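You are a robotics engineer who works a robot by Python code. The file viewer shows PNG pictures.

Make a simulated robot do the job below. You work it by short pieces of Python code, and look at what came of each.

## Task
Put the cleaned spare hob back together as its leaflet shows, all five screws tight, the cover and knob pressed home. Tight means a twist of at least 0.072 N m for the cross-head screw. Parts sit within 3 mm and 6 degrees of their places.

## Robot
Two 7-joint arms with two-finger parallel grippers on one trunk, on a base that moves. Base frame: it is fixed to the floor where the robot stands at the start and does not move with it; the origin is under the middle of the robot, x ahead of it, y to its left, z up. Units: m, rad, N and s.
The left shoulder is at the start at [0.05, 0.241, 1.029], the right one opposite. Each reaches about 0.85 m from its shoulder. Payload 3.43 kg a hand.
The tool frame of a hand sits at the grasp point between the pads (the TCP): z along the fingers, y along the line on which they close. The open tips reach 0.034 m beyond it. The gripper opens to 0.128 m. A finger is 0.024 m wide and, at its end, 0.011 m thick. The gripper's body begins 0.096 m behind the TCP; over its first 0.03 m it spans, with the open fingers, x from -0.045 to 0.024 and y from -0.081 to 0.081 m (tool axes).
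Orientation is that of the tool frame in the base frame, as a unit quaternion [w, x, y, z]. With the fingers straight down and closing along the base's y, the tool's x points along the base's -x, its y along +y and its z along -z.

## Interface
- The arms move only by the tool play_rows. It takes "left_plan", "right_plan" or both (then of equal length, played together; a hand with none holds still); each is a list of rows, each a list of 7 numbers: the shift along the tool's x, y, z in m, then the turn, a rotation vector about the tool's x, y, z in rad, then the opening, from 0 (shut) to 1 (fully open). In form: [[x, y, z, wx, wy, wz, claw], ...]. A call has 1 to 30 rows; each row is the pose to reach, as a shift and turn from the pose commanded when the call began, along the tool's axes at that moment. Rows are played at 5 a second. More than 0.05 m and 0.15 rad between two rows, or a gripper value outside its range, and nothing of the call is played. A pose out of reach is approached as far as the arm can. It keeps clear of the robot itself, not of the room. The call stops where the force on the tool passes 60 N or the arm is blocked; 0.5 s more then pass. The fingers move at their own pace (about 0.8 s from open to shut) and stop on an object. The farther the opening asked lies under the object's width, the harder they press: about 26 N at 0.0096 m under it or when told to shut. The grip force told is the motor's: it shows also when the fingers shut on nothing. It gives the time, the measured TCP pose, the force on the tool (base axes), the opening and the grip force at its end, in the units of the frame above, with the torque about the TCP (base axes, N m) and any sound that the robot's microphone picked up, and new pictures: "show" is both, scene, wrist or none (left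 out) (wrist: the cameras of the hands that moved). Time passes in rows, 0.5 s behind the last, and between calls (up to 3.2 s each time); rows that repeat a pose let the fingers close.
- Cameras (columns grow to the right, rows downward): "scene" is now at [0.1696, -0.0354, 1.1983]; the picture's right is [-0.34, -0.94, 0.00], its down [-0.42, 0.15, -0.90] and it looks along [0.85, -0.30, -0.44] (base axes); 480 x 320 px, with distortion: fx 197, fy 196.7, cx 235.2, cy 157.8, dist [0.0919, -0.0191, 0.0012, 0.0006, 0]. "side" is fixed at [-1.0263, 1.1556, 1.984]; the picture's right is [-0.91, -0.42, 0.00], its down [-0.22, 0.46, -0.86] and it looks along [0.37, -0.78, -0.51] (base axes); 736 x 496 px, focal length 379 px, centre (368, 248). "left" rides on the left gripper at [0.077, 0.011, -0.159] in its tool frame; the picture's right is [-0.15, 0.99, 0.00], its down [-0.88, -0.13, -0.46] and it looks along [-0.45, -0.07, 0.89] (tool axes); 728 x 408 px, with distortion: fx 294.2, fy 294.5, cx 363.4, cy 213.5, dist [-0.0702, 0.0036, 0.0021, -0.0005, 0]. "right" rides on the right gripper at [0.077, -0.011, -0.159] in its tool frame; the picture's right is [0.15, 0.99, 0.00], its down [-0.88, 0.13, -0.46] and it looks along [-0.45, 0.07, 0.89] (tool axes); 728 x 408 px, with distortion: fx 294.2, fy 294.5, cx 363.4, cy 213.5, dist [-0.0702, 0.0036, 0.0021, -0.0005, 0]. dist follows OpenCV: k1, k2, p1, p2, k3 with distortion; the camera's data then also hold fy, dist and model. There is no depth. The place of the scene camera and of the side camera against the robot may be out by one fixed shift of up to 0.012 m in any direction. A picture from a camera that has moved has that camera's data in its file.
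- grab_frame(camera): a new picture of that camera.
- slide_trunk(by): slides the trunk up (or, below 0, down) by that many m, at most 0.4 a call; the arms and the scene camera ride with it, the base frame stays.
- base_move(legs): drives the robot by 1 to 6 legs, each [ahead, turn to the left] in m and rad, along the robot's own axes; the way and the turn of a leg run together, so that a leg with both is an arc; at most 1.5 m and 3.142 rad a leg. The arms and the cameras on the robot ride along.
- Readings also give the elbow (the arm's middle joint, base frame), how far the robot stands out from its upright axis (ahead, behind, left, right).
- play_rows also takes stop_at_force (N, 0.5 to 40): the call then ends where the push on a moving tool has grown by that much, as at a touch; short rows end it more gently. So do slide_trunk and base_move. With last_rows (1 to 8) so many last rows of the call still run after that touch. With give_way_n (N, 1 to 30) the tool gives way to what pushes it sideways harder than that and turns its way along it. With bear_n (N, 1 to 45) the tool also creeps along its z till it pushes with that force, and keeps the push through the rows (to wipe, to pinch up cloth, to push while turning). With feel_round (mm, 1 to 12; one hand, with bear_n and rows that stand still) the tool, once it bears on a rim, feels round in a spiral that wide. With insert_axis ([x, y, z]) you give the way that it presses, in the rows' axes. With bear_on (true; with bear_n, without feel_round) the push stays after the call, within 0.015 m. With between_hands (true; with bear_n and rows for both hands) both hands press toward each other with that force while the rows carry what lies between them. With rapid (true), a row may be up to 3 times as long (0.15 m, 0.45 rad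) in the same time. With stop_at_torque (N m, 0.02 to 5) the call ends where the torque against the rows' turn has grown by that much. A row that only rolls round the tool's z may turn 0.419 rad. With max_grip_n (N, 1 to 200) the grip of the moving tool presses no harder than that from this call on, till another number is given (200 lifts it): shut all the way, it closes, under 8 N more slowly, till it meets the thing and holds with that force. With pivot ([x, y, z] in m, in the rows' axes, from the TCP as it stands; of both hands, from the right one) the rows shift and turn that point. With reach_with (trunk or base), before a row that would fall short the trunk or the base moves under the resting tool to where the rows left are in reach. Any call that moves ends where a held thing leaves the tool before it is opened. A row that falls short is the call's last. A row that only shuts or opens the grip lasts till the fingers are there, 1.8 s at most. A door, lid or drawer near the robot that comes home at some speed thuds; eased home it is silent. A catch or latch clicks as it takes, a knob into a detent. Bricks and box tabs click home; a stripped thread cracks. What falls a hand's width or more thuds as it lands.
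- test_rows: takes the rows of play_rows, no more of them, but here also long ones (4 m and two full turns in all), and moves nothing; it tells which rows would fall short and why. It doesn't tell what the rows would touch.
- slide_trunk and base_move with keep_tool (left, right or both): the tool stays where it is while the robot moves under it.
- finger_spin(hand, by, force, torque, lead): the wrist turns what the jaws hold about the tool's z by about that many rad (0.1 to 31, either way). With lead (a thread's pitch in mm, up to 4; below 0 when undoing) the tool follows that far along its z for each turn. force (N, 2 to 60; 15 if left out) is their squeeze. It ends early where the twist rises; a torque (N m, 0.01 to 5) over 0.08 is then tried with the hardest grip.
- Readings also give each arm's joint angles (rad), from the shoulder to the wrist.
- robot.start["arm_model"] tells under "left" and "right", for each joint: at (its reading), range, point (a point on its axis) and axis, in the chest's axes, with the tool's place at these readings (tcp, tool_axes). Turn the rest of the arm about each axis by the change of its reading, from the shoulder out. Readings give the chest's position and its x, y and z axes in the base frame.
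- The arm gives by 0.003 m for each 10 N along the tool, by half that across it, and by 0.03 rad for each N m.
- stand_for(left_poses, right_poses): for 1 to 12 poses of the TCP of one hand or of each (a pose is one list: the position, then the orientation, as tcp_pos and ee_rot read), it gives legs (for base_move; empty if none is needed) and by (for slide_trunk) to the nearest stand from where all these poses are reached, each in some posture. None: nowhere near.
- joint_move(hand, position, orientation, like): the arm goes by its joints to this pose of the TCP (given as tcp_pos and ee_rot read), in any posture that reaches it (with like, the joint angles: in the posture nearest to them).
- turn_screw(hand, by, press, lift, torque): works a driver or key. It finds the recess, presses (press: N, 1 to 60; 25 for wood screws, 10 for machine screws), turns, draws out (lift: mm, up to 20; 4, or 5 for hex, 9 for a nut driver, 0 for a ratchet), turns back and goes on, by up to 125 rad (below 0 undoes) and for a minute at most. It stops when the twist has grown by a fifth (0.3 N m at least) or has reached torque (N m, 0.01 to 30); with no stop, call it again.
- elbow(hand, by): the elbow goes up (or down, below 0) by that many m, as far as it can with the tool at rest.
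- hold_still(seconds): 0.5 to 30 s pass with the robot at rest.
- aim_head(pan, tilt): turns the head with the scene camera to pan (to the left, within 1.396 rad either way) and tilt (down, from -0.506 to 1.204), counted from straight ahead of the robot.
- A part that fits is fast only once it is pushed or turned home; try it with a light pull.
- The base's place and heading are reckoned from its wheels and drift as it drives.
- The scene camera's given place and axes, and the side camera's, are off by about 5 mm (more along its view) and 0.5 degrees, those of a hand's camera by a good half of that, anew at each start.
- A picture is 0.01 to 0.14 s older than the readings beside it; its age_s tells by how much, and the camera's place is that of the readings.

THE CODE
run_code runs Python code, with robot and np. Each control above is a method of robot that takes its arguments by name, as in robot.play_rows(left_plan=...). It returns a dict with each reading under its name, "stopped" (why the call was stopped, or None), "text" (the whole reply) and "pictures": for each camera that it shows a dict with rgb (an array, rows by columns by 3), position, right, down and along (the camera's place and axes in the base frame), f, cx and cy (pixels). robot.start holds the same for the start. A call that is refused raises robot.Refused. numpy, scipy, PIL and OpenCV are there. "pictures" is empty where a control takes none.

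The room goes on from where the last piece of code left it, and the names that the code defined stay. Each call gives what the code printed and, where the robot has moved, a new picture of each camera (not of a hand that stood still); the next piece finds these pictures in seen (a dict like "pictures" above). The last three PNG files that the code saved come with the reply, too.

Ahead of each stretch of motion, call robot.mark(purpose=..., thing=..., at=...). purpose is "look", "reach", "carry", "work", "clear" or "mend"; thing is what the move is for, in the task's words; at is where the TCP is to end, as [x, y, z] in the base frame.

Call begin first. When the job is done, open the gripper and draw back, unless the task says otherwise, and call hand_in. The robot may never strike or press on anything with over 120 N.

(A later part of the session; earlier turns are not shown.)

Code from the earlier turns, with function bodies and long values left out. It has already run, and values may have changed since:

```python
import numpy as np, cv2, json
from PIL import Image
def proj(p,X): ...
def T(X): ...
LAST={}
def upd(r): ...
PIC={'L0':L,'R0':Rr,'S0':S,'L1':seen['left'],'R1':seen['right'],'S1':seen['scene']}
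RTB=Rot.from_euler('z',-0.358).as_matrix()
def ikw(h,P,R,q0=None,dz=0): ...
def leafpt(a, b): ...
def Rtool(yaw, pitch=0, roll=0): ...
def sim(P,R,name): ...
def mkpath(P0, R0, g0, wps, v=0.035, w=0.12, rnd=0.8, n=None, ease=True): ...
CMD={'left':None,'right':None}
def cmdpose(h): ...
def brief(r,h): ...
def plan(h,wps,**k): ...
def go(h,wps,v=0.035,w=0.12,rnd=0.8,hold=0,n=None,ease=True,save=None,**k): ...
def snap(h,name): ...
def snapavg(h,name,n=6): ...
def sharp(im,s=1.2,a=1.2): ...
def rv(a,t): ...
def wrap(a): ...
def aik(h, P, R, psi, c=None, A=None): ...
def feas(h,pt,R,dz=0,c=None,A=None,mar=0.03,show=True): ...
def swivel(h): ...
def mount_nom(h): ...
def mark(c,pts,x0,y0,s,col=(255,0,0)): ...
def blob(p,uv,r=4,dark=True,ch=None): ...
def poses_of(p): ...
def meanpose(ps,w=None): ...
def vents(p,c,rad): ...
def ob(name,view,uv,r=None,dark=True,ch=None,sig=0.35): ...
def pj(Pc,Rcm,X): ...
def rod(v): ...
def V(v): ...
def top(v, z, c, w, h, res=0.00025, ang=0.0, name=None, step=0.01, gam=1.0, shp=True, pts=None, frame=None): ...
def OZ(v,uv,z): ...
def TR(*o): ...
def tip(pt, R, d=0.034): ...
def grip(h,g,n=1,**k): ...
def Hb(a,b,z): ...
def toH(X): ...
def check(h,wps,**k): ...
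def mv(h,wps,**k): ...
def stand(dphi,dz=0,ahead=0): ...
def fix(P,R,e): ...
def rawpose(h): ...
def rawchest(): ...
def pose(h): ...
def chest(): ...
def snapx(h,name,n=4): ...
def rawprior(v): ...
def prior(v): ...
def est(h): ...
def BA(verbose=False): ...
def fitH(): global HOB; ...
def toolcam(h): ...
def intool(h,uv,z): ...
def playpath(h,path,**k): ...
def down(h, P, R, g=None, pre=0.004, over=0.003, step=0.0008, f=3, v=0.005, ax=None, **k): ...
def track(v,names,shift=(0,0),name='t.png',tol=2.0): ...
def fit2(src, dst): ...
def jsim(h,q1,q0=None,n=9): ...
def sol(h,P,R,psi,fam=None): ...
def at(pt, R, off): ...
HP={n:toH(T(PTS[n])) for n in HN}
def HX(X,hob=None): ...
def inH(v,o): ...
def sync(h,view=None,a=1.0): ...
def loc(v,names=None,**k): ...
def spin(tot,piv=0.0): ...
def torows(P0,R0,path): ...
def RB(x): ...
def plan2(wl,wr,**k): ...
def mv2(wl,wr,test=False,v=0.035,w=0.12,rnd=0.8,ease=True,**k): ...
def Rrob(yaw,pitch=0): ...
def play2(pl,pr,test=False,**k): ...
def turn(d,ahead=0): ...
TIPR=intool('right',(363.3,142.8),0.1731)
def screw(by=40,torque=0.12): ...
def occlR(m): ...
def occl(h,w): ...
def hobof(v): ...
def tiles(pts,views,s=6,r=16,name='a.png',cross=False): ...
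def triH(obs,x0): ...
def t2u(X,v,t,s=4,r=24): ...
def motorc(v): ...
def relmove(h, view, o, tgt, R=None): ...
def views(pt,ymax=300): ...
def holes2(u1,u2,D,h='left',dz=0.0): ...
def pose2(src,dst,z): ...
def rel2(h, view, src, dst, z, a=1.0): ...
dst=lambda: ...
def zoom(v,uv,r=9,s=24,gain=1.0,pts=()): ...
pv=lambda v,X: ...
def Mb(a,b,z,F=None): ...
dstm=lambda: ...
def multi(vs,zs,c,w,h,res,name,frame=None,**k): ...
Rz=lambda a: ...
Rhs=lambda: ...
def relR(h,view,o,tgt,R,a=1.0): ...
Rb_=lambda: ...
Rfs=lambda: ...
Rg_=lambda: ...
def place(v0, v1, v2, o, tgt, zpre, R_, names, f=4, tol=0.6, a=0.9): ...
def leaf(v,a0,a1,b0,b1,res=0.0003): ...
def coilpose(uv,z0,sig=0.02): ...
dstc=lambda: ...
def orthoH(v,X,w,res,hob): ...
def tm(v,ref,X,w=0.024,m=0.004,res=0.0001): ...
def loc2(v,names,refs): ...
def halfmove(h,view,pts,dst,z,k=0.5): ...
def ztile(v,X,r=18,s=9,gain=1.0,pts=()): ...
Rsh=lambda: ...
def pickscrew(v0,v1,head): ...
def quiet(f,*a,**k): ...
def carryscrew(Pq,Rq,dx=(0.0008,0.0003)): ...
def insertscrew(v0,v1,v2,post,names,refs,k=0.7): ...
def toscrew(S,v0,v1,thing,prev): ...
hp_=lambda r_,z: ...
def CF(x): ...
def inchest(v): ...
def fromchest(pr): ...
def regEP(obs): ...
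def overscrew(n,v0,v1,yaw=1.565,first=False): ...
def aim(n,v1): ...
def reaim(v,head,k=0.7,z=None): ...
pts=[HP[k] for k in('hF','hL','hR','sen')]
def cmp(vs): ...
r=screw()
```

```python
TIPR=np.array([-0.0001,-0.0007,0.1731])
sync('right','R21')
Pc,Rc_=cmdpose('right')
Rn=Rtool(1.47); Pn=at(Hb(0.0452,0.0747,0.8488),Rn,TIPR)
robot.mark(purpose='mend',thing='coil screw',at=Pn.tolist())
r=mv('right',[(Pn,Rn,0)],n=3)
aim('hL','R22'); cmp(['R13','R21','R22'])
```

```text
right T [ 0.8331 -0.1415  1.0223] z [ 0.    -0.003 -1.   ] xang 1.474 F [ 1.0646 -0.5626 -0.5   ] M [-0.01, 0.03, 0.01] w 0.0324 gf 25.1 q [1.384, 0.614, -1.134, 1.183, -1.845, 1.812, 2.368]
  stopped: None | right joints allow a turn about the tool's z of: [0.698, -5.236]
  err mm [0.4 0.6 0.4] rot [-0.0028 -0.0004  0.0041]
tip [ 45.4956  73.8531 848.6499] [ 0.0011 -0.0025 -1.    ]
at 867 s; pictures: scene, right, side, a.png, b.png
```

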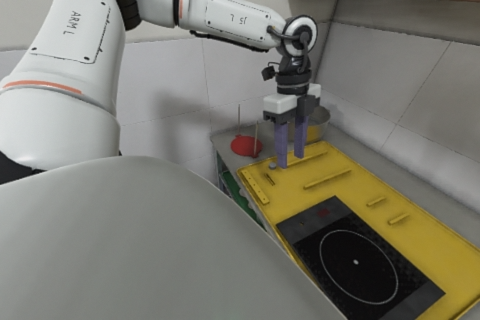

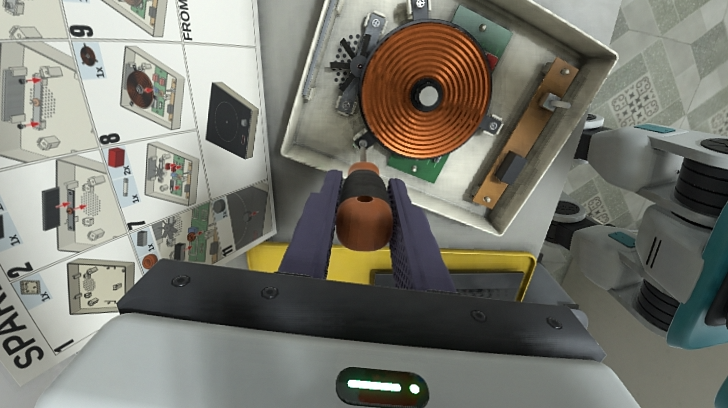

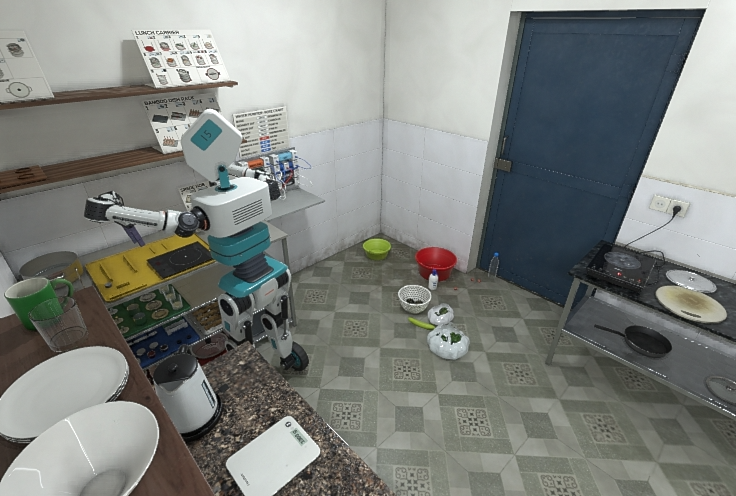

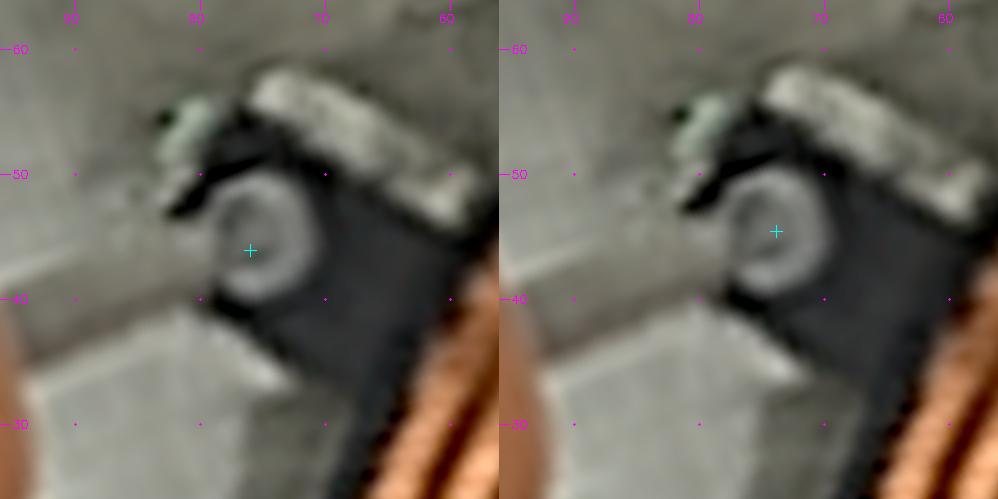

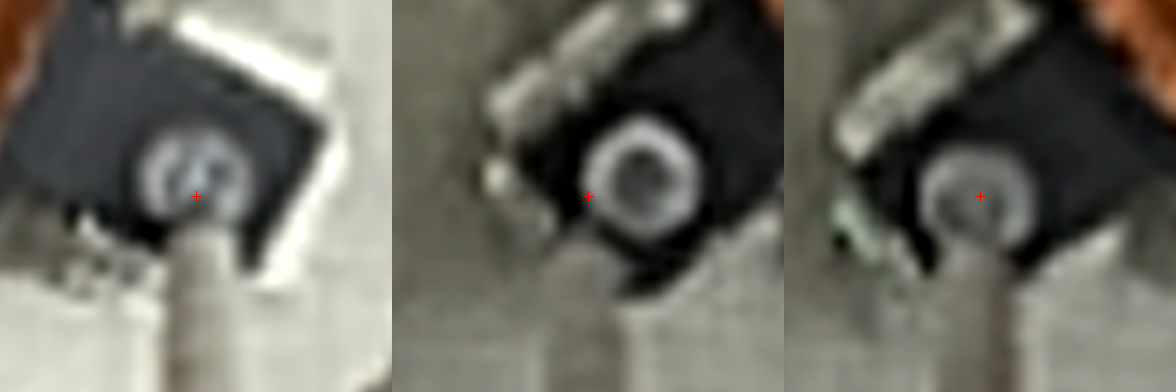

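```python
reaim('R22',(0.0452,0.0753),k=0.8,z=0.848)
aim('hL','R23'); cmp(['R13','R22','R23'])
```

```text
right T [ 0.8316 -0.1406  1.0206] z [ 0.001 -0.006 -1.   ] xang 1.474 F [-0.0937 -0.035  -0.8   ] M [0.02, 0.01, 0.01] w 0.0324 gf 24.9 q [1.384, 0.611, -1.134, 1.182, -1.845, 1.812, 2.37]
  stopped: None | right joints allow a turn about the tool's z of: [0.698, -5.236]
tip [ 44.6166  74.916  848.0663] [ 0.0002 -0.0032 -1.    ]
at 868 s; pictures: scene, side, a.png, b.png
```

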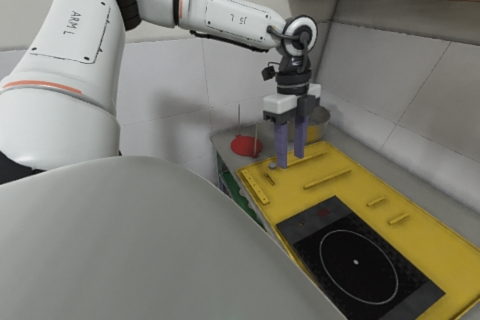

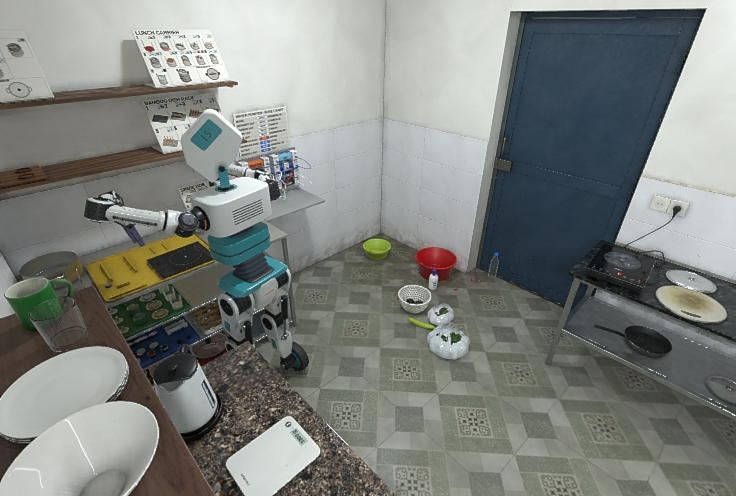

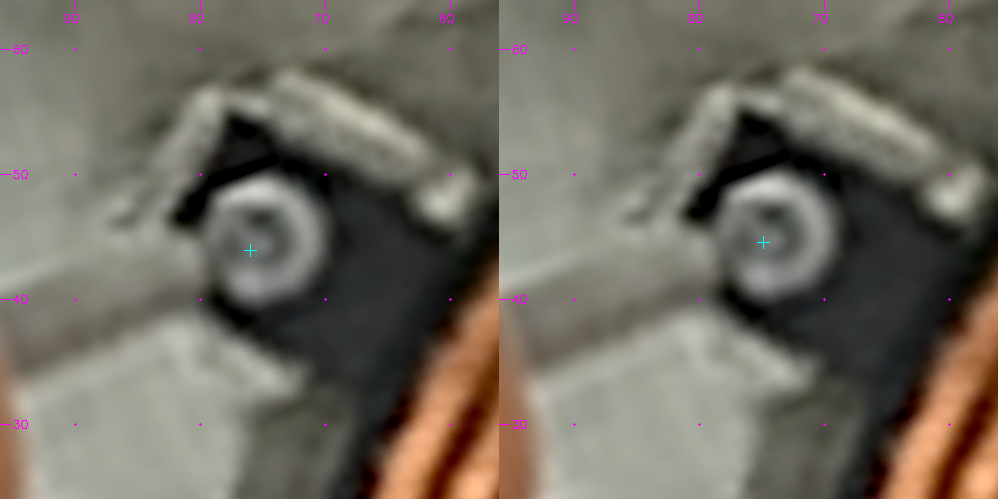

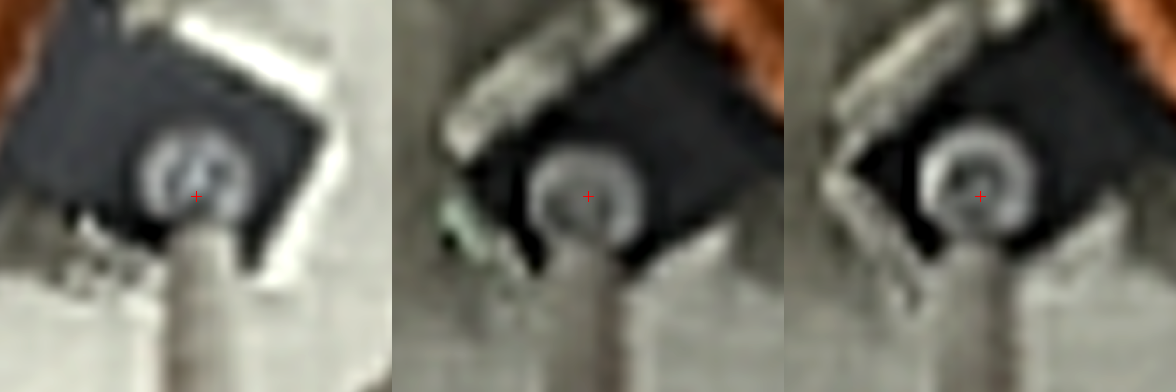

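```python
robot.mark(purpose='work',thing='coil screw',at=pose('right')[0].tolist())
r=screw()
aim('hL','R24'); cmp(['R13','R23','R24'])
```

```text
right T [ 0.8302 -0.1421  1.0207] z [ 0.007 -0.023 -1.   ] xang 1.413 F [ 0.1873  0.0701 -0.6   ] M [0.01, 0.01, 0.04] w 0.0324 gf 25.1 q [1.379, 0.609, -1.131, 1.199, -1.868, 1.826, 2.442]
  stopped: None | turned: 2.81
  dt 51.0 tip [ 45.2288  69.907  847.9182]
tip [ 45.2288  69.907  847.9182] [ 0.0065 -0.0245 -0.9997]
at 919 s; pictures: scene, right, left, side, a.png, b.png
```

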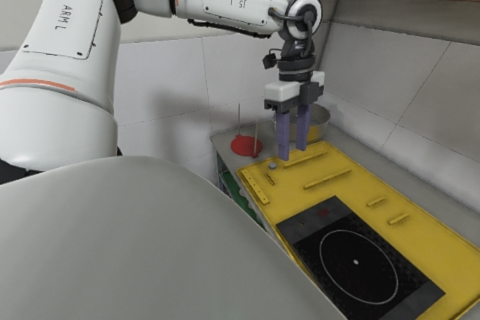

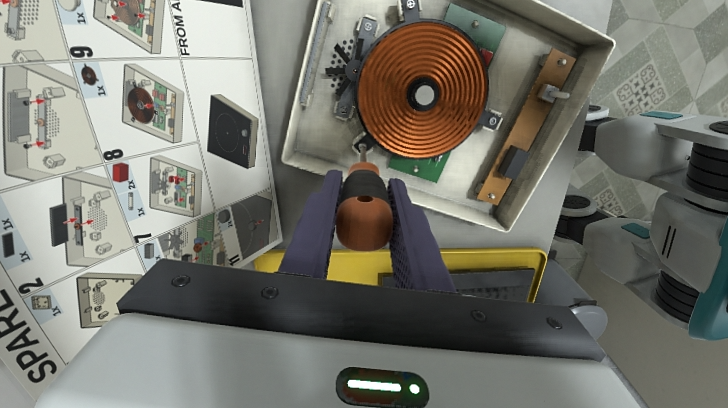

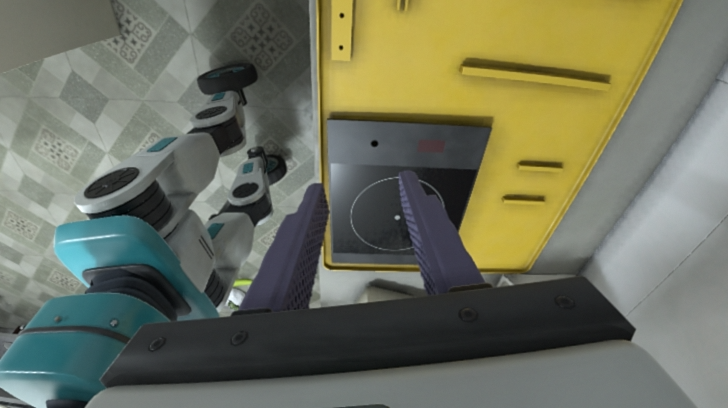

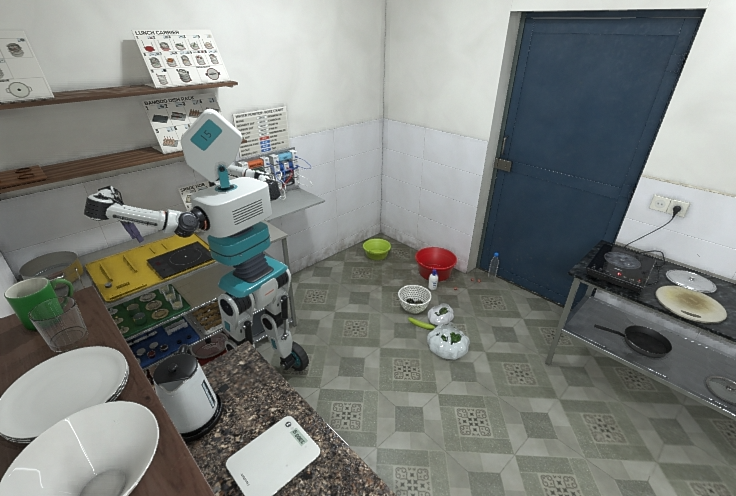

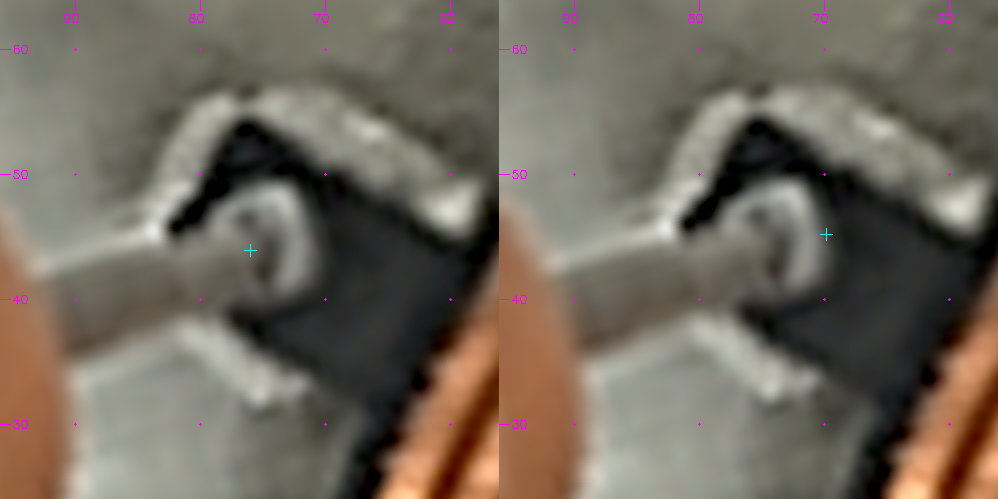

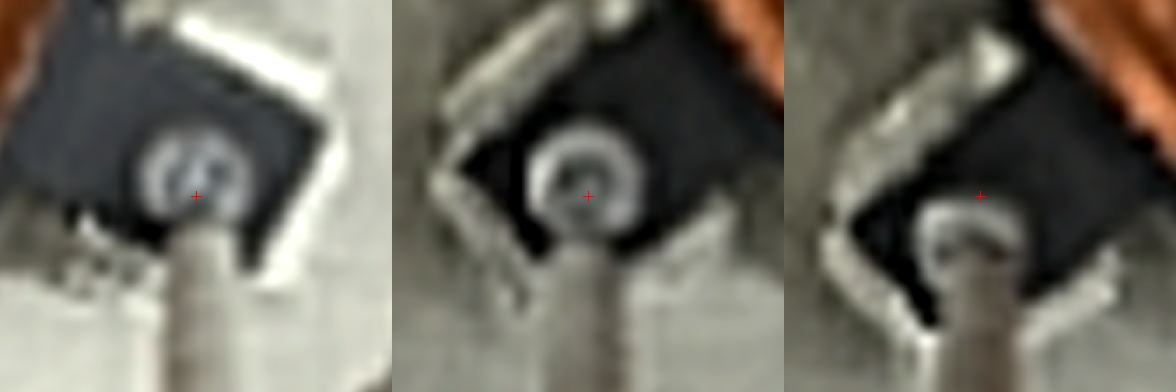

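```python
print(r['text'])
for v in [n for n in PIC if n.startswith('R')][5:]:
    p=PIC[v]; P,R=prior(v); print(v,p['q'],'chest z',round(p['chest'][0][2],4),'ep',p['ep'],'tip',(toH(T(P+R@TIPR))*1000).round(1),'z',(RTB.T@R[:,2]).round(3),'raw tip',(toH(T(fix(*p['tcp'],p['ep'])[0]+fix(*p['tcp'],p['ep'])[1]@TIPR))*1000).round(1))
print(robot.start['arm_model']['right'])
```

```text
t: 918.5
left_tcp_pos: [0.6992, 0.1635, 1.0847]
left_ee_rot: [0.067, 0.754, 0.648, -0.083]
left_ft_force: [-0.6, -0.7, 0.2]
left_moment: [0.02, 0.0, 0.03]
left_gripper_width: 0.0513
left_grasp_force: 0.1
left_joint angles: [-0.721, 2.194, 0.686, 1.74, -0.944, 1.269, 2.077]
left_elbow: [0.4707, 0.3892, 1.3652]
right_tcp_pos: [0.7248, -0.4293, 1.0207]
right_ee_rot: [-0.007, -0.501, 0.866, -0.01]
right_ft_force: [0.2, 0.0, -0.6]
right_moment: [0.01, 0.01, 0.04]
right_gripper_width: 0.0324
right_grasp_force: 25.1
right_joint angles: [1.379, 0.609, -1.131, 1.199, -1.868, 1.826, 2.442]
right_elbow: [0.4455, -0.5101, 1.1897]
trunk travel left (down, up): [-0.404, -0.003]
robot x, y, heading: [0.1992, -0.0581, -0.164]
stands out: [0.644, 0.28, 0.559, 0.475]
chest position: [0.204, -0.0574, 1.2314]
chest axes: [[0.9863, -0.1648, 0.0], [0.1648, 0.9863, 0.0], [0.0, 0.0, 1.0]]
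head pan, tilt: [0.949, 0.723]
turned: 2.81
R5 [1.534, 0.836, -1.82, 1.859, -0.552, 0.545, -1.321] chest z 1.2203 ep 1 tip [-157.   -87.8  950.7] z [ 0.707  0.558 -0.435] raw tip [-157.4  -88.1  949.4]
R6 [2.145, 0.82, -2.168, 1.571, -1.185, 1.421, -0.965] chest z 1.2202 ep 2 tip [-12.2  30.2 887. ] z [ 0.002  0.006 -1.   ] raw tip [-11.4  31.2 886.1]
R7 [1.955, 0.89, -2.133, 1.241, -1.26, 1.405, -1.765] chest z 1.2202 ep 2 tip [ 82.8 -46.5 837.6] z [ 0.006  0.001 -1.   ] raw tip [ 82.9 -45.8 837.3]
R8 [1.721, 0.927, -1.765, 1.22, -1.457, 1.541, 2.264] chest z 1.2216 ep 2 tip [ 81.6 -45.7 829.9] z [-0.008 -0.001 -1.   ] raw tip [ 81.7 -46.5 830. ]
R9 [1.627, 0.923, -1.621, 1.21, -1.538, 1.59, 1.126] chest z 1.2214 ep 2 tip [ 82.4 -44.5 825. ] z [-0.011 -0.007 -1.   ] raw tip [ 82.8 -44.2 823.4]
R10 [1.623, 0.696, -1.597, 1.075, -1.539, 1.592, 1.147] chest z 1.2215 ep 2 tip [ 81.3  48.8 833.2] z [ 0.004  0.003 -1.   ] raw tip [ 81.2  49.6 833.1]
R11 [1.541, 1.009, -1.258, 1.723, -1.543, 1.855, 2.471] chest z 1.2201 ep 2 tip [-33.1  -5.3 897.1] z [ 0.001  0.001 -1.   ] raw tip [-33.2  -5.5 896.8]
R12 [1.541, 1.0, -1.26, 1.717, -1.548, 1.861, 2.482] chest z 1.2207 ep 4 tip [-35.  -15.5 896.8] z [-0.001 -0.006 -1.   ] raw tip [-35.3 -15.2 895.9]
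R13 [1.436, 1.035, -1.283, 1.939, -1.573, 1.754, 2.665] chest z 1.2207 ep 4 tip [-88.5  -0.1 849.1] z [-0.     0.002 -1.   ] raw tip [-89.3  -0.8 849.2]
R14 [1.258, 0.995, -1.054, 1.944, -1.648, 1.869, 2.236] chest z 1.219 ep 4 tip [-88.   -3.  849.5] z [ 0.004 -0.007 -1.   ] raw tip [-88.   -3.7 849.7]
R15 [1.232, 1.005, -1.073, 1.948, -1.67, 1.824, 0.351] chest z 1.2278 ep 4 tip [-87.9  -0.7 843.2] z [ 0.007  0.001 -1.   ] raw tip [-87.   -0.1 843.9]
R16 [1.45, 0.627, -1.255, 1.171, -1.759, 1.752, -0.023] chest z 1.2314 ep 4 tip [ 44.7  76.7 848.6] z [ 0.002  0.    -1.   ] raw tip [ 45.2  76.5 848.4]
R17 [1.445, 0.635, -1.255, 1.185, -1.758, 1.752, -0.017] chest z 1.2314 ep 4 tip [ 43.   75.2 847.9] z [ 0.002  0.001 -1.   ] raw tip [ 43.2  75.2 849.1]
R18 [1.447, 0.641, -1.253, 1.183, -1.756, 1.754, -0.023] chest z 1.2314 ep 4 tip [ 44.   72.3 849.1] z [ 0.001  0.001 -1.   ] raw tip [ 44.3  70.9 848.8]
R19 [1.386, 0.606, -1.131, 1.173, -1.854, 1.824, 2.375] chest z 1.2314 ep 4 tip [ 44.9  70.8 849. ] z [-0.004 -0.012 -1.   ] raw tip [ 45.6  71.1 848.5]
R20 [1.389, 0.595, -1.133, 1.159, -1.855, 1.824, 2.374] chest z 1.2314 ep 4 tip [ 45.4  74.8 849.7] z [-0.006 -0.012 -1.   ] raw tip [ 45.1  75.9 850.1]
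R21 [1.393, 0.583, -1.148, 1.143, -1.861, 1.81, 2.361] chest z 1.2314 ep 4 tip [ 48.5  77.1 845.7] z [-0.    -0.018 -1.   ] raw tip [ 47.7  77.7 845.9]
R22 [1.384, 0.614, -1.134, 1.183, -1.845, 1.812, 2.368] chest z 1.2314 ep 4 tip [ 45.5  73.9 848.6] z [ 0.001 -0.003 -1.   ] raw tip [ 45.6  75.  849.2]
R23 [1.384, 0.611, -1.134, 1.182, -1.845, 1.812, 2.37] chest z 1.2314 ep 4 tip [ 44.6  74.9 848.1] z [ 0.    -0.003 -1.   ] raw tip [ 44.1  74.9 847.5]
R24 [1.379, 0.609, -1.131, 1.199, -1.868, 1.826, 2.442] chest z 1.2314 ep 4 tip [ 45.2  69.9 847.9] z [ 0.007 -0.024 -1.   ] raw tip [ 45.2  70.4 847.7]
{'at': [2.20103, 0.83601, -1.48493, 1.75004, -1.01264, 2.00992, -2.07869], 'range': [[-1.15192, 2.96706], [-0.40143, 2.56563], [-2.56563, 2.56563], [0.03491, 2.51327], [-2.86234, 2.86234], [-2.00713, 2.00713], [-3.00197, 3.00197]], 'point': [[0.05, -0.1767, 0.0], [0.05, -0.2411, 0.0], [0.1004, -0.3102, 0.0367], [0.2288, -0.4578, 0.1326], [0.2838, -0.3942, 0.1831], [0.3738, -0.2331, 0.2701], [0.3739, -0.2331, 0.2151]], 'axis': [[0.0, -1.0, 0.0], [0.5893, 0.0, -0.8079], [0.5417, -0.742, 0.3951], [-0.6386, -0.0576, 0.7674], [0.4413, 0.7896, 0.4264], [-0.873, 0.4878, 0.0003], [0.0004, 0.0013, -1.0]], 'slides': [False, False, False, False, False, False, False], 'tcp': [0.3739, -0.2328, 0.0341], 'tool_axes': [[-1.0, 0.0017, -0.0004], [0.0016, 1.0, 0.0013], [0.0004, 0.0013, -1.0]]}
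at 919 s; pictures: none, as the robot has not moved
```

```python
c,A=chest(); print(swivel('right'))
P,R=est('right')
for nm in('hL','hR'):
  Pn=at(Hb(*HP[nm])+[0,0,0.006],Rtool(1.47),TIPR)
  for dz in(0,-0.03):
    for psi in(70,80,90,100,110,120):
        s=[x for x in aik('right',Pn,Rtool(1.47),np.radians(psi),c+[0,0,dz],A) if x[0][5]>0 and x[0][1]<1.57]
        for x in s: print(nm,dz,psi,x[0].round(2),round(x[1],2),T(x[2]).round(3))
```

```text
69.36246711222027
hL 0 70 [ 1.39  0.61 -1.15  1.18 -1.83  1.81  2.38] 0.2 [ 0.596 -0.315  1.193]
hL 0 80 [ 1.51  0.64 -1.36  1.18 -1.69  1.71  2.39] 0.3 [ 0.596 -0.322  1.219]
hL 0 90 [ 1.62  0.65 -1.58  1.18 -1.54  1.61  2.4 ] 0.39 [ 0.595 -0.325  1.245]
hL 0 100 [ 1.74  0.64 -1.79  1.18 -1.4   1.52  2.39] 0.49 [ 0.593 -0.323  1.272]
hL 0 110 [ 1.86  0.61 -2.01  1.18 -1.25  1.42  2.36] 0.56 [ 0.591 -0.316  1.298]
hL 0 120 [ 1.95  0.56 -2.21  1.18 -1.1   1.33  2.33] 0.36 [ 0.588 -0.305  1.322]
hL -0.03 70 [ 1.46  0.61 -1.15  1.16 -1.8   1.85  2.38] 0.15 [ 0.599 -0.313  1.179]
hL -0.03 80 [ 1.57  0.64 -1.36  1.16 -1.66  1.76  2.39] 0.25 [ 0.597 -0.32   1.205]
hL -0.03 90 [ 1.68  0.64 -1.58  1.16 -1.51  1.66  2.39] 0.35 [ 0.594 -0.323  1.231]
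hL -0.03 100 [ 1.8   0.63 -1.8   1.16 -1.37  1.56  2.38] 0.44 [ 0.591 -0.321  1.257]
hL -0.03 110 [ 1.91  0.6  -2.01  1.16 -1.22  1.47  2.35] 0.54 [ 0.588 -0.314  1.282]
hL -0.03 120 [ 2.01  0.55 -2.21  1.16 -1.07  1.38  2.31] 0.36 [ 0.584 -0.304  1.306]
hR 0 70 [ 1.23  1.01 -0.97  1.45 -1.8   1.85  2.23] 0.16 [ 0.527 -0.421  1.181]
hR 0 80 [ 1.43  1.06 -1.28  1.45 -1.66  1.73  2.24] 0.28 [ 0.524 -0.429  1.213]
hR 0 90 [ 1.66  1.07 -1.61  1.45 -1.53  1.61  2.25] 0.39 [ 0.522 -0.431  1.245]
hR 0 100 [ 1.89  1.05 -1.94  1.45 -1.4   1.5   2.24] 0.51 [ 0.52  -0.428  1.278]
hR 0 110 [ 2.08  0.99 -2.24  1.45 -1.27  1.38  2.21] 0.33 [ 0.52  -0.42   1.309]
hR 0 120 [ 2.21  0.91 -2.48  1.45 -1.13  1.27  2.16] 0.08 [ 0.521 -0.406  1.339]
hR -0.03 70 [ 1.32  1.01 -1.02  1.43 -1.76  1.89  2.23] 0.12 [ 0.531 -0.42   1.168]
hR -0.03 80 [ 1.53  1.05 -1.32  1.43 -1.62  1.77  2.24] 0.23 [ 0.526 -0.427  1.199]
hR -0.03 90 [ 1.76  1.06 -1.66  1.43 -1.49  1.66  2.24] 0.35 [ 0.522 -0.43   1.231]
hR -0.03 100 [ 1.97  1.03 -1.98  1.43 -1.36  1.54  2.23] 0.46 [ 0.519 -0.426  1.263]
hR -0.03 110 [ 2.15  0.97 -2.26  1.43 -1.23  1.43  2.19] 0.3 [ 0.516 -0.417  1.294]
hR -0.03 120 [ 2.28  0.89 -2.5   1.43 -1.09  1.32  2.15] 0.06 [ 0.515 -0.403  1.323]
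at 919 s; pictures: none, as the robot has not moved
```

```python
robot.mark(purpose='mend',thing='coil screw',at=pose('right')[0].tolist())
r=upd(robot.slide_trunk(by=-0.03,keep_tool='right',stop_at_force=6)); brief(r,'right'); print(r['chest position'],r['trunk travel left (down, up)'])
r=upd(robot.elbow(hand='right',by=0.075)); brief(r,'right'); print(r['chest position'],r['right_elbow'],swivel('right'))
CMD['right']=CMD['left']=None
aim('hL','R25'); cmp(['R23','R24','R25'])
```

```text
right T [ 0.8288 -0.1425  1.0199] z [ 0.007 -0.023 -1.   ] xang 1.413 F [ 0.1058  0.5734 -1.8   ] M [0.04, 0.01, -0.03] w 0.0324 gf 24.7 q [1.431, 0.602, -1.126, 1.187, -1.847, 1.871, 2.442]
[0.2036, -0.0574, 1.203] [-0.374, 0.027]
right T [ 0.8287 -0.1426  1.0196] z [ 0.007 -0.023 -1.   ] xang 1.411 F [ 0.6435 -0.2931 -0.8   ] M [-0.03, -0.02, 0.02] w 0.0324 gf 25.2 q [1.745, 0.644, -1.698, 1.187, -1.456, 1.613, 2.463]
[0.2027, -0.0573, 1.1992] [0.4364, -0.5124, 1.2429] 95.45628749490537
tip [ 44.6419  69.3838 846.5484] [ 0.0068 -0.0239 -0.9997]
at 922 s; pictures: scene, left, side, a.png, b.png
```

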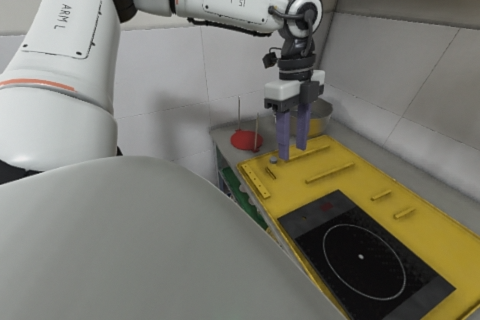

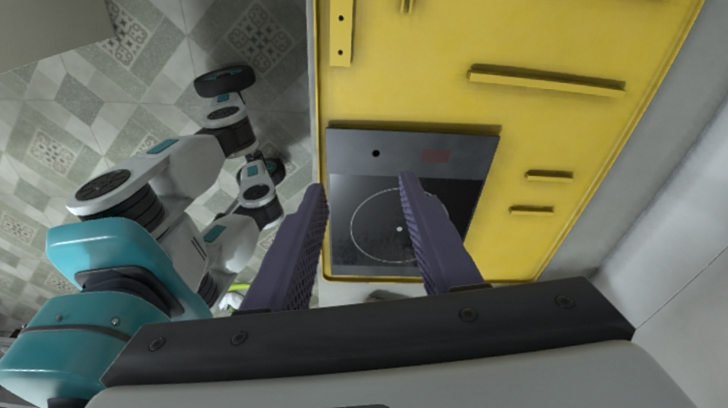

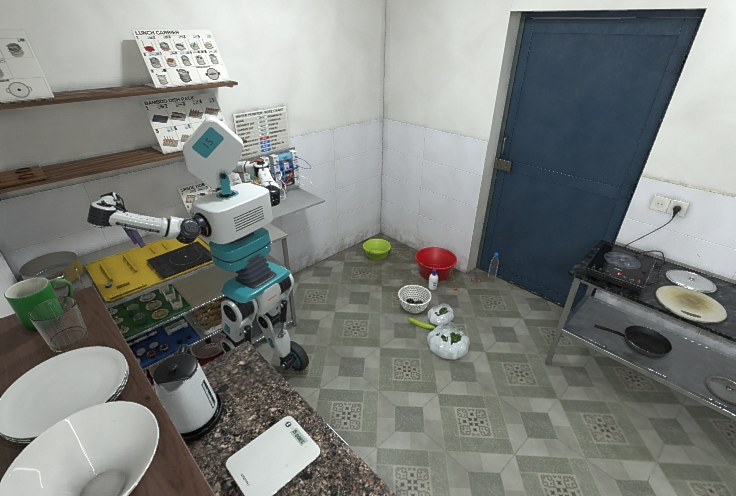

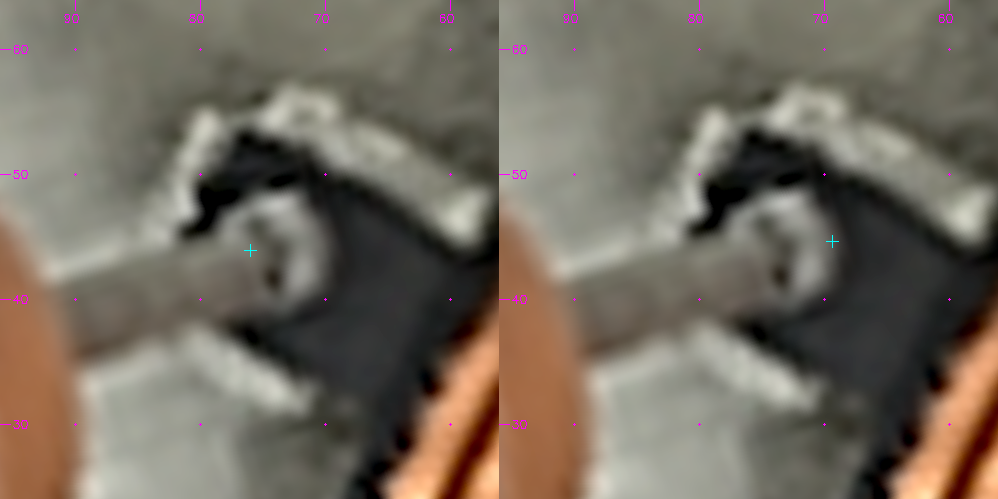

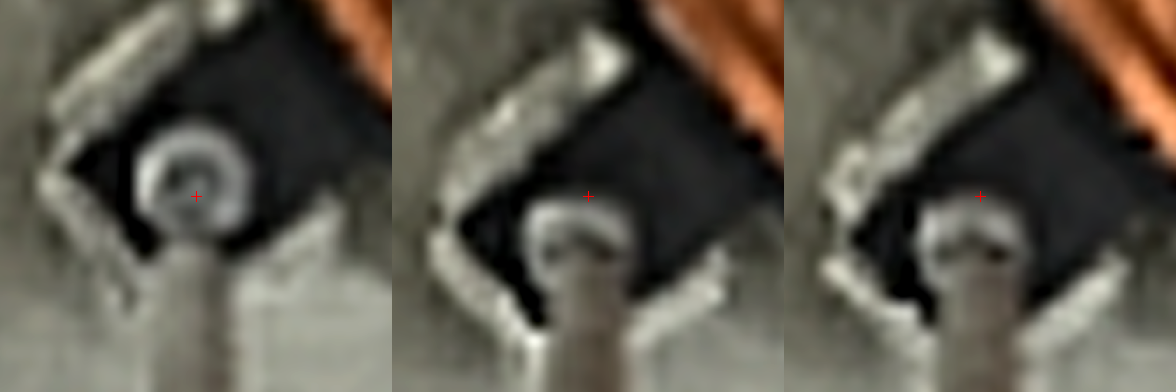

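```python
sync('right','R25')
Rn=Rtool(1.42); Pn=at(Hb(0.0438,0.0746,0.8485),Rn,TIPR)
r=mv('right',[(Pn,Rn,0)],n=3)
aim('hL','R26'); cmp(['R23','R25','R26'])
```

```text
right T [ 0.8328 -0.1419  1.023 ] z [-0.002  0.007 -1.   ] xang 1.420 F [-1.1468  0.2116 -0.6   ] M [-0.02, -0.03, 0.01] w 0.0324 gf 25.0 q [1.742, 0.644, -1.681, 1.159, -1.438, 1.618, 2.429]
  stopped: None | right joints allow a turn about the tool's z of: [0.524, -5.411]
  err mm [ 1.5 -0.2  1.4] rot [0.0069 0.0022 0.0003]
tip [ 44.4725  75.3155 850.1186] [-0.0012  0.0053 -1.    ]
at 924 s; pictures: scene, right, side, a.png, b.png
```

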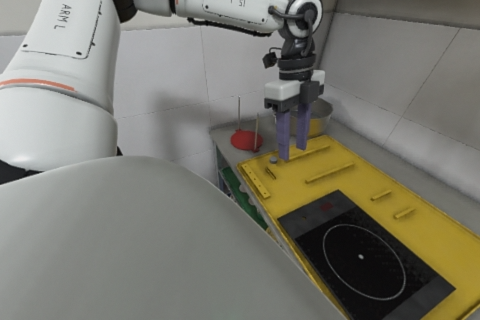

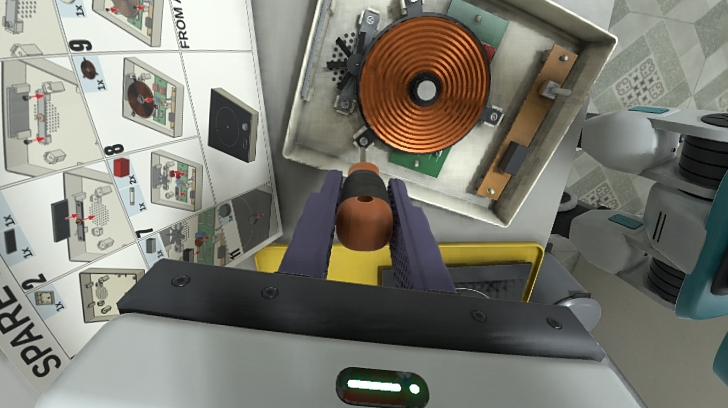

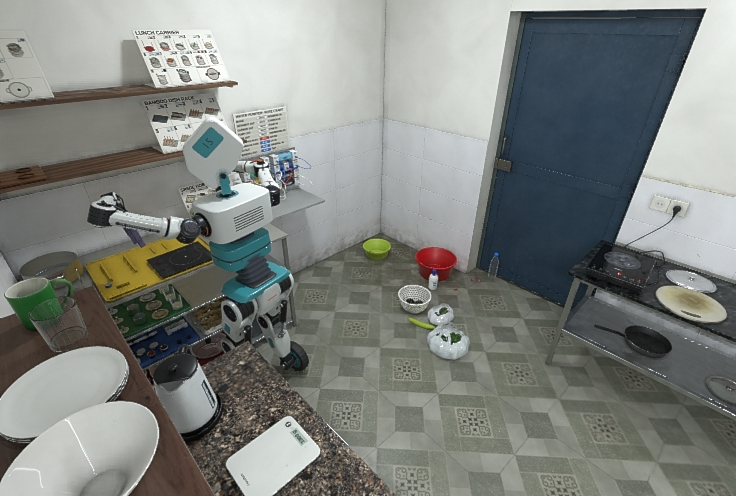

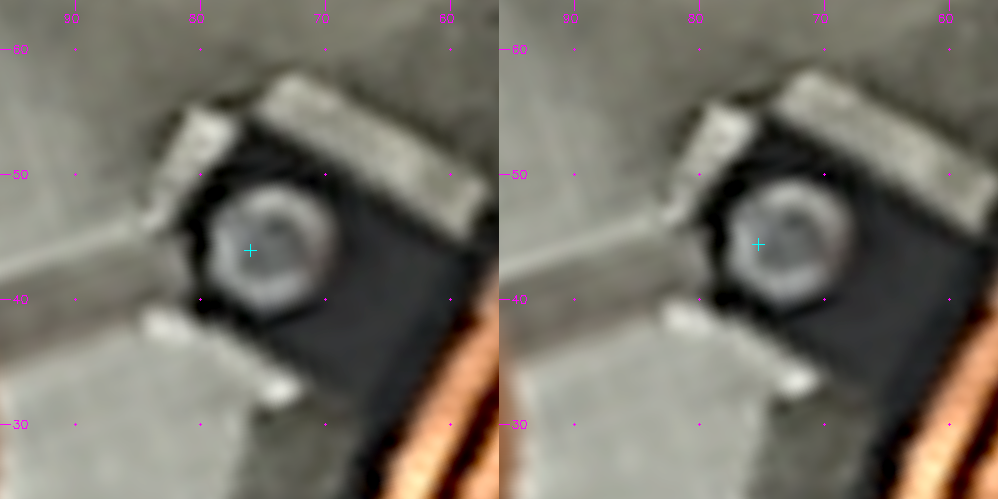

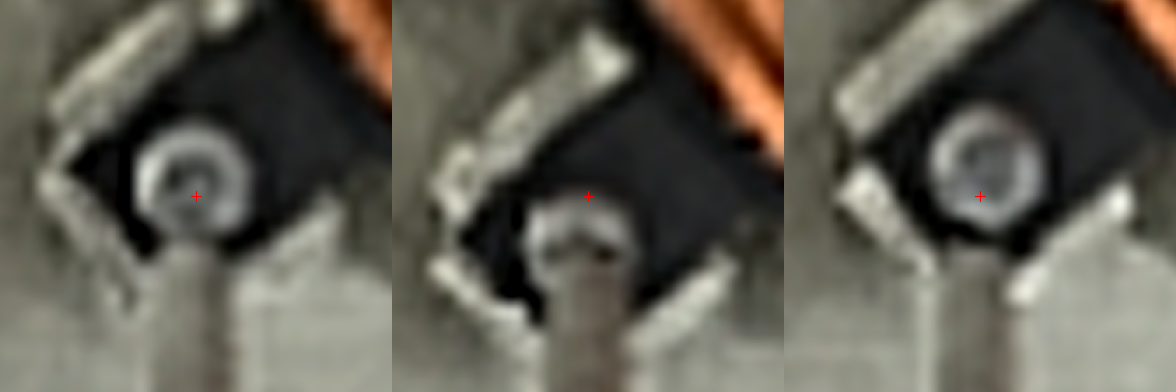

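```python
robot.mark(purpose='work',thing='coil screw',at=pose('right')[0].tolist())
l0=LAST['left_tcp_pos']
r=screw(); print(r['chest position'],l0,r['left_tcp_pos'])
aim('hL','R27'); cmp(['R23','R26','R27'])
```

```text
right T [ 0.8318 -0.1467  1.0162] z [ 0.014 -0.014 -1.   ] xang 2.733 F [-0.6671  0.0707  1.1   ] M [0.06, 0.05, 0.0] w 0.0324 gf 24.7 q [1.641, 0.661, -1.518, 1.192, -1.576, 1.679, 1.14]
  stopped: the bit has left its recess | turned: 2.566 / stopped: the bit has left its recess
  dt 21.3 tip [ 48.0134  68.5159 843.139 ]
[0.2025, -0.0574, 1.1992] [0.699, 0.1635, 1.0542] [0.6988, 0.1635, 1.0544]
tip [ 48.0134  68.5159 843.139 ] [ 0.0147 -0.0141 -0.9998]
at 945 s; pictures: scene, right, side, a.png, b.png
```

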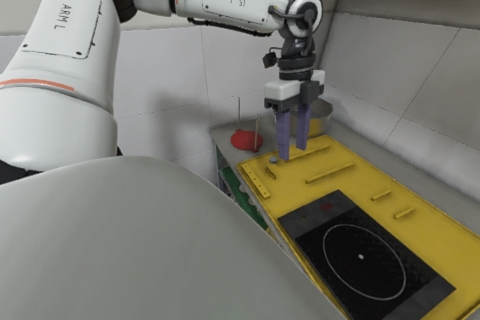

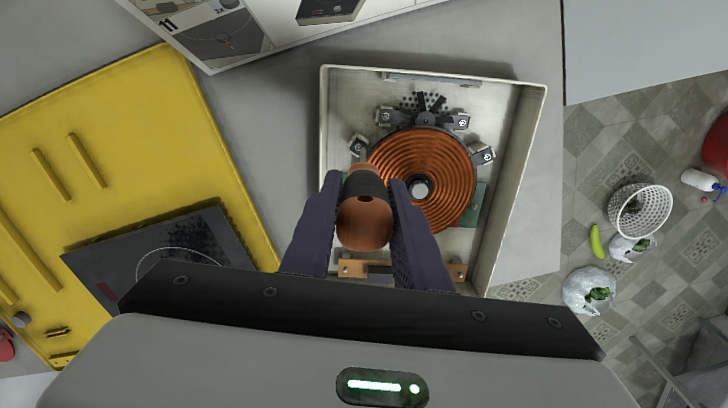

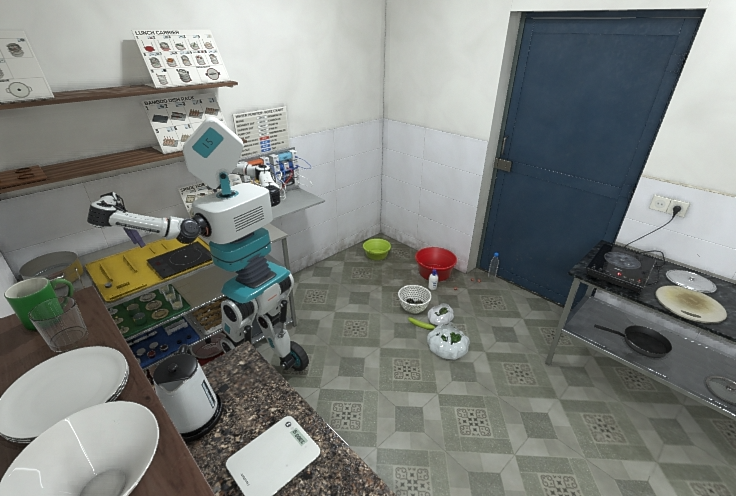

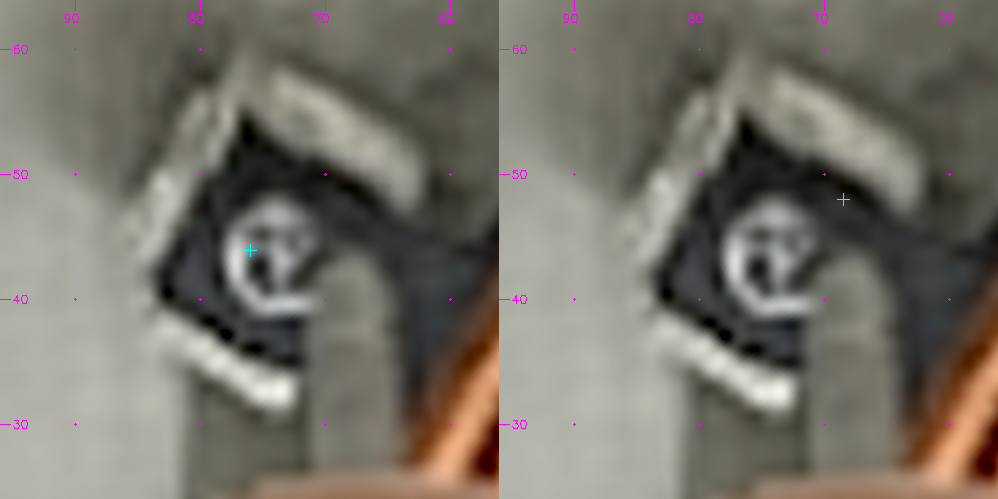

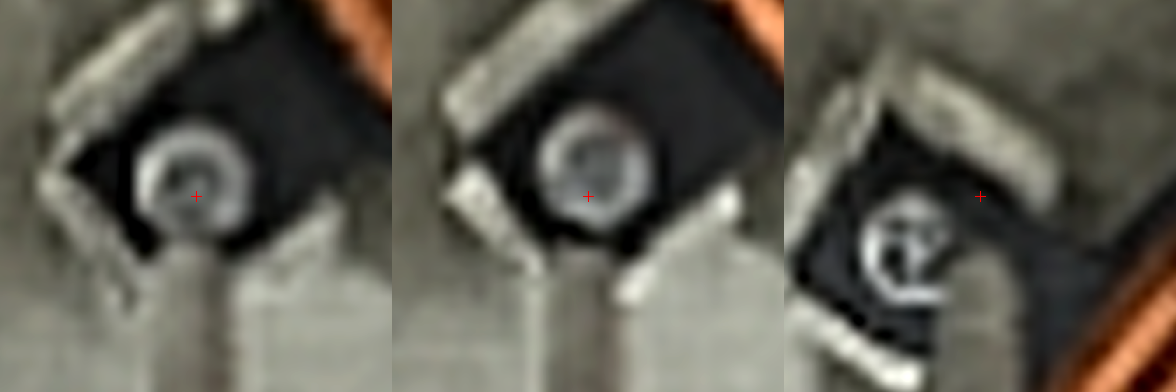

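```python
vs=['R11','R13','R15','R16','R18','R20','R23','R26','R27']
def cr(v,y0,y1,x0,x1,s): 
    t=cv2.resize(sharp(PIC[v]['rgb'],1.0,0.8)[y0:y1,x0:x1],None,fx=s,fy=s,interpolation=cv2.INTER_CUBIC); t=(255*(np.clip(t,0,255)/255.)**0.75).astype(np.uint8); t=np.ascontiguousarray(t)
    for y in range(y0,y1,5): cv2.line(t,(0,int((y-y0+.5)*s)),(8,int((y-y0+.5)*s)),(255,0,255),1); cv2.putText(t,str(y),(10,int((y-y0+.5)*s)+4),0,.35,(255,0,255),1)
    cv2.putText(t,v,(t.shape[1]-50,15),0,.5,(255,255,0),2); return t
Image.fromarray(np.hstack([cr(v,135,180,353,374,8) for v in vs])).save('a.png')
Image.fromarray(np.hstack([cr(v,155,260,325,400,4) for v in ['R11','R13','R16','R23','R27']])).save('b.png')
ref=PIC['R13']['rgb'].astype(np.float32)
for v in vs:
    out=[]
    for (y0,y1,x0,x1) in [(164,180,352,376),(190,208,352,380),(215,248,342,386),(262,300,160,290)]:
        a=cv2.cvtColor(ref,cv2.COLOR_RGB2GRAY); b=cv2.cvtColor(PIC[v]['rgb'].astype(np.float32),cv2.COLOR_RGB2GRAY)
        up=lambda x:cv2.resize(x,None,fx=8,fy=8,interpolation=cv2.INTER_CUBIC)
        c=cv2.matchTemplate(up(b[y0-4:y1+4,x0-4:x1+4]),up(a[y0:y1,x0:x1]),cv2.TM_CCOEFF_NORMED); _,s,_,(x,y)=cv2.minMaxLoc(c); out.append((x/8-4,y/8-4,round(s,2)))
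    print(v,out)
```

```text
R11 [(0.25, 0.0, 0.99), (-1.0, -0.125, 0.94), (1.0, -1.125, 0.97), (0.25, 0.0, 0.85)]
R13 [(0.0, 0.0, 1.0), (0.0, 0.0, 1.0), (0.0, 0.0, 1.0), (0.0, 0.0, 1.0)]
R15 [(0.25, 0.75, 0.89), (-0.125, -0.25, 0.86), (3.75, -4.0, 0.48), (0.25, 0.0, 0.96)]
R16 [(0.25, 0.625, 0.94), (0.0, -0.375, 0.86), (4.0, -4.0, 0.05), (-0.125, 0.125, 0.89)]
R18 [(0.375, 0.625, 0.95), (0.0, -0.375, 0.87), (4.0, -4.0, 0.05), (0.0, 0.25, 0.91)]
R20 [(1.0, 0.75, 0.9), (0.25, -0.375, 0.89), (-1.5, -4.0, 0.83), (0.375, 0.125, 0.91)]
R23 [(0.625, 0.875, 0.93), (0.25, -0.375, 0.86), (-1.5, -4.0, 0.82), (0.5, 0.125, 0.94)]
R26 [(0.625, 1.0, 0.92), (0.5, -0.375, 0.9), (2.0, -4.0, 0.88), (0.5, 0.125, 0.92)]
R27 [(-0.125, 1.375, 0.96), (0.625, -0.625, 0.84), (3.25, -4.0, 0.45), (4.0, 1.25, 0.66)]
at 945 s; pictures: a.png, b.png
```

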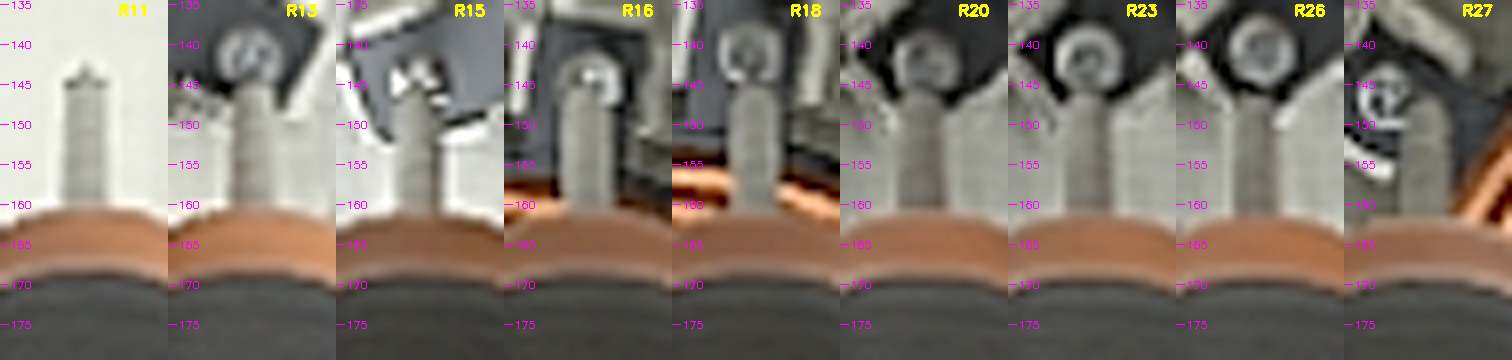

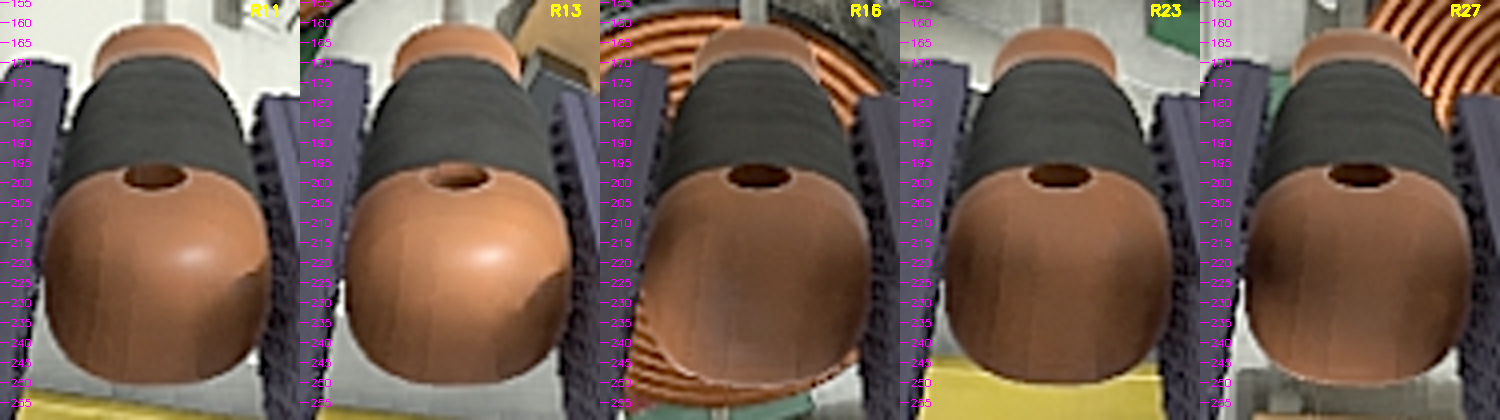

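```python
TIPR=np.array([-0.0028,-0.0005,0.1731])
sync('right','R27'); P0,R0=cmdpose('right')
Rn=Rtool(2.733); Pn=at(Hb(0.0434,0.0740,0.8482),Rn,TIPR)
robot.mark(purpose='mend',thing='coil screw',at=Pn.tolist())
r=mv('right',[(P0+[0,0,0.005],R0,0),(Pn,Rn,0)],n=4)
aim('hL','R28'); cmp(['R11','R27','R28'])
```

```text
right T [ 0.8343 -0.143   1.021 ] z [ 0.008 -0.004 -1.   ] xang 2.731 F [ 0.3275 -0.3046 -0.7   ] M [0.0, -0.03, -0.01] w 0.0324 gf 24.3 q [1.646, 0.644, -1.511, 1.159, -1.564, 1.688, 1.127]
  stopped: None | right joints allow a turn about the tool's z of: [1.745, -4.014]
  err mm [ 0.5  0.8 -0.3] rot [-0.0042 -0.0079 -0.0024]
tip [ 44.4378  74.8101 848.0065] [ 0.0066 -0.0027 -1.    ]
at 946 s; pictures: scene, right, side, a.png, b.png
```

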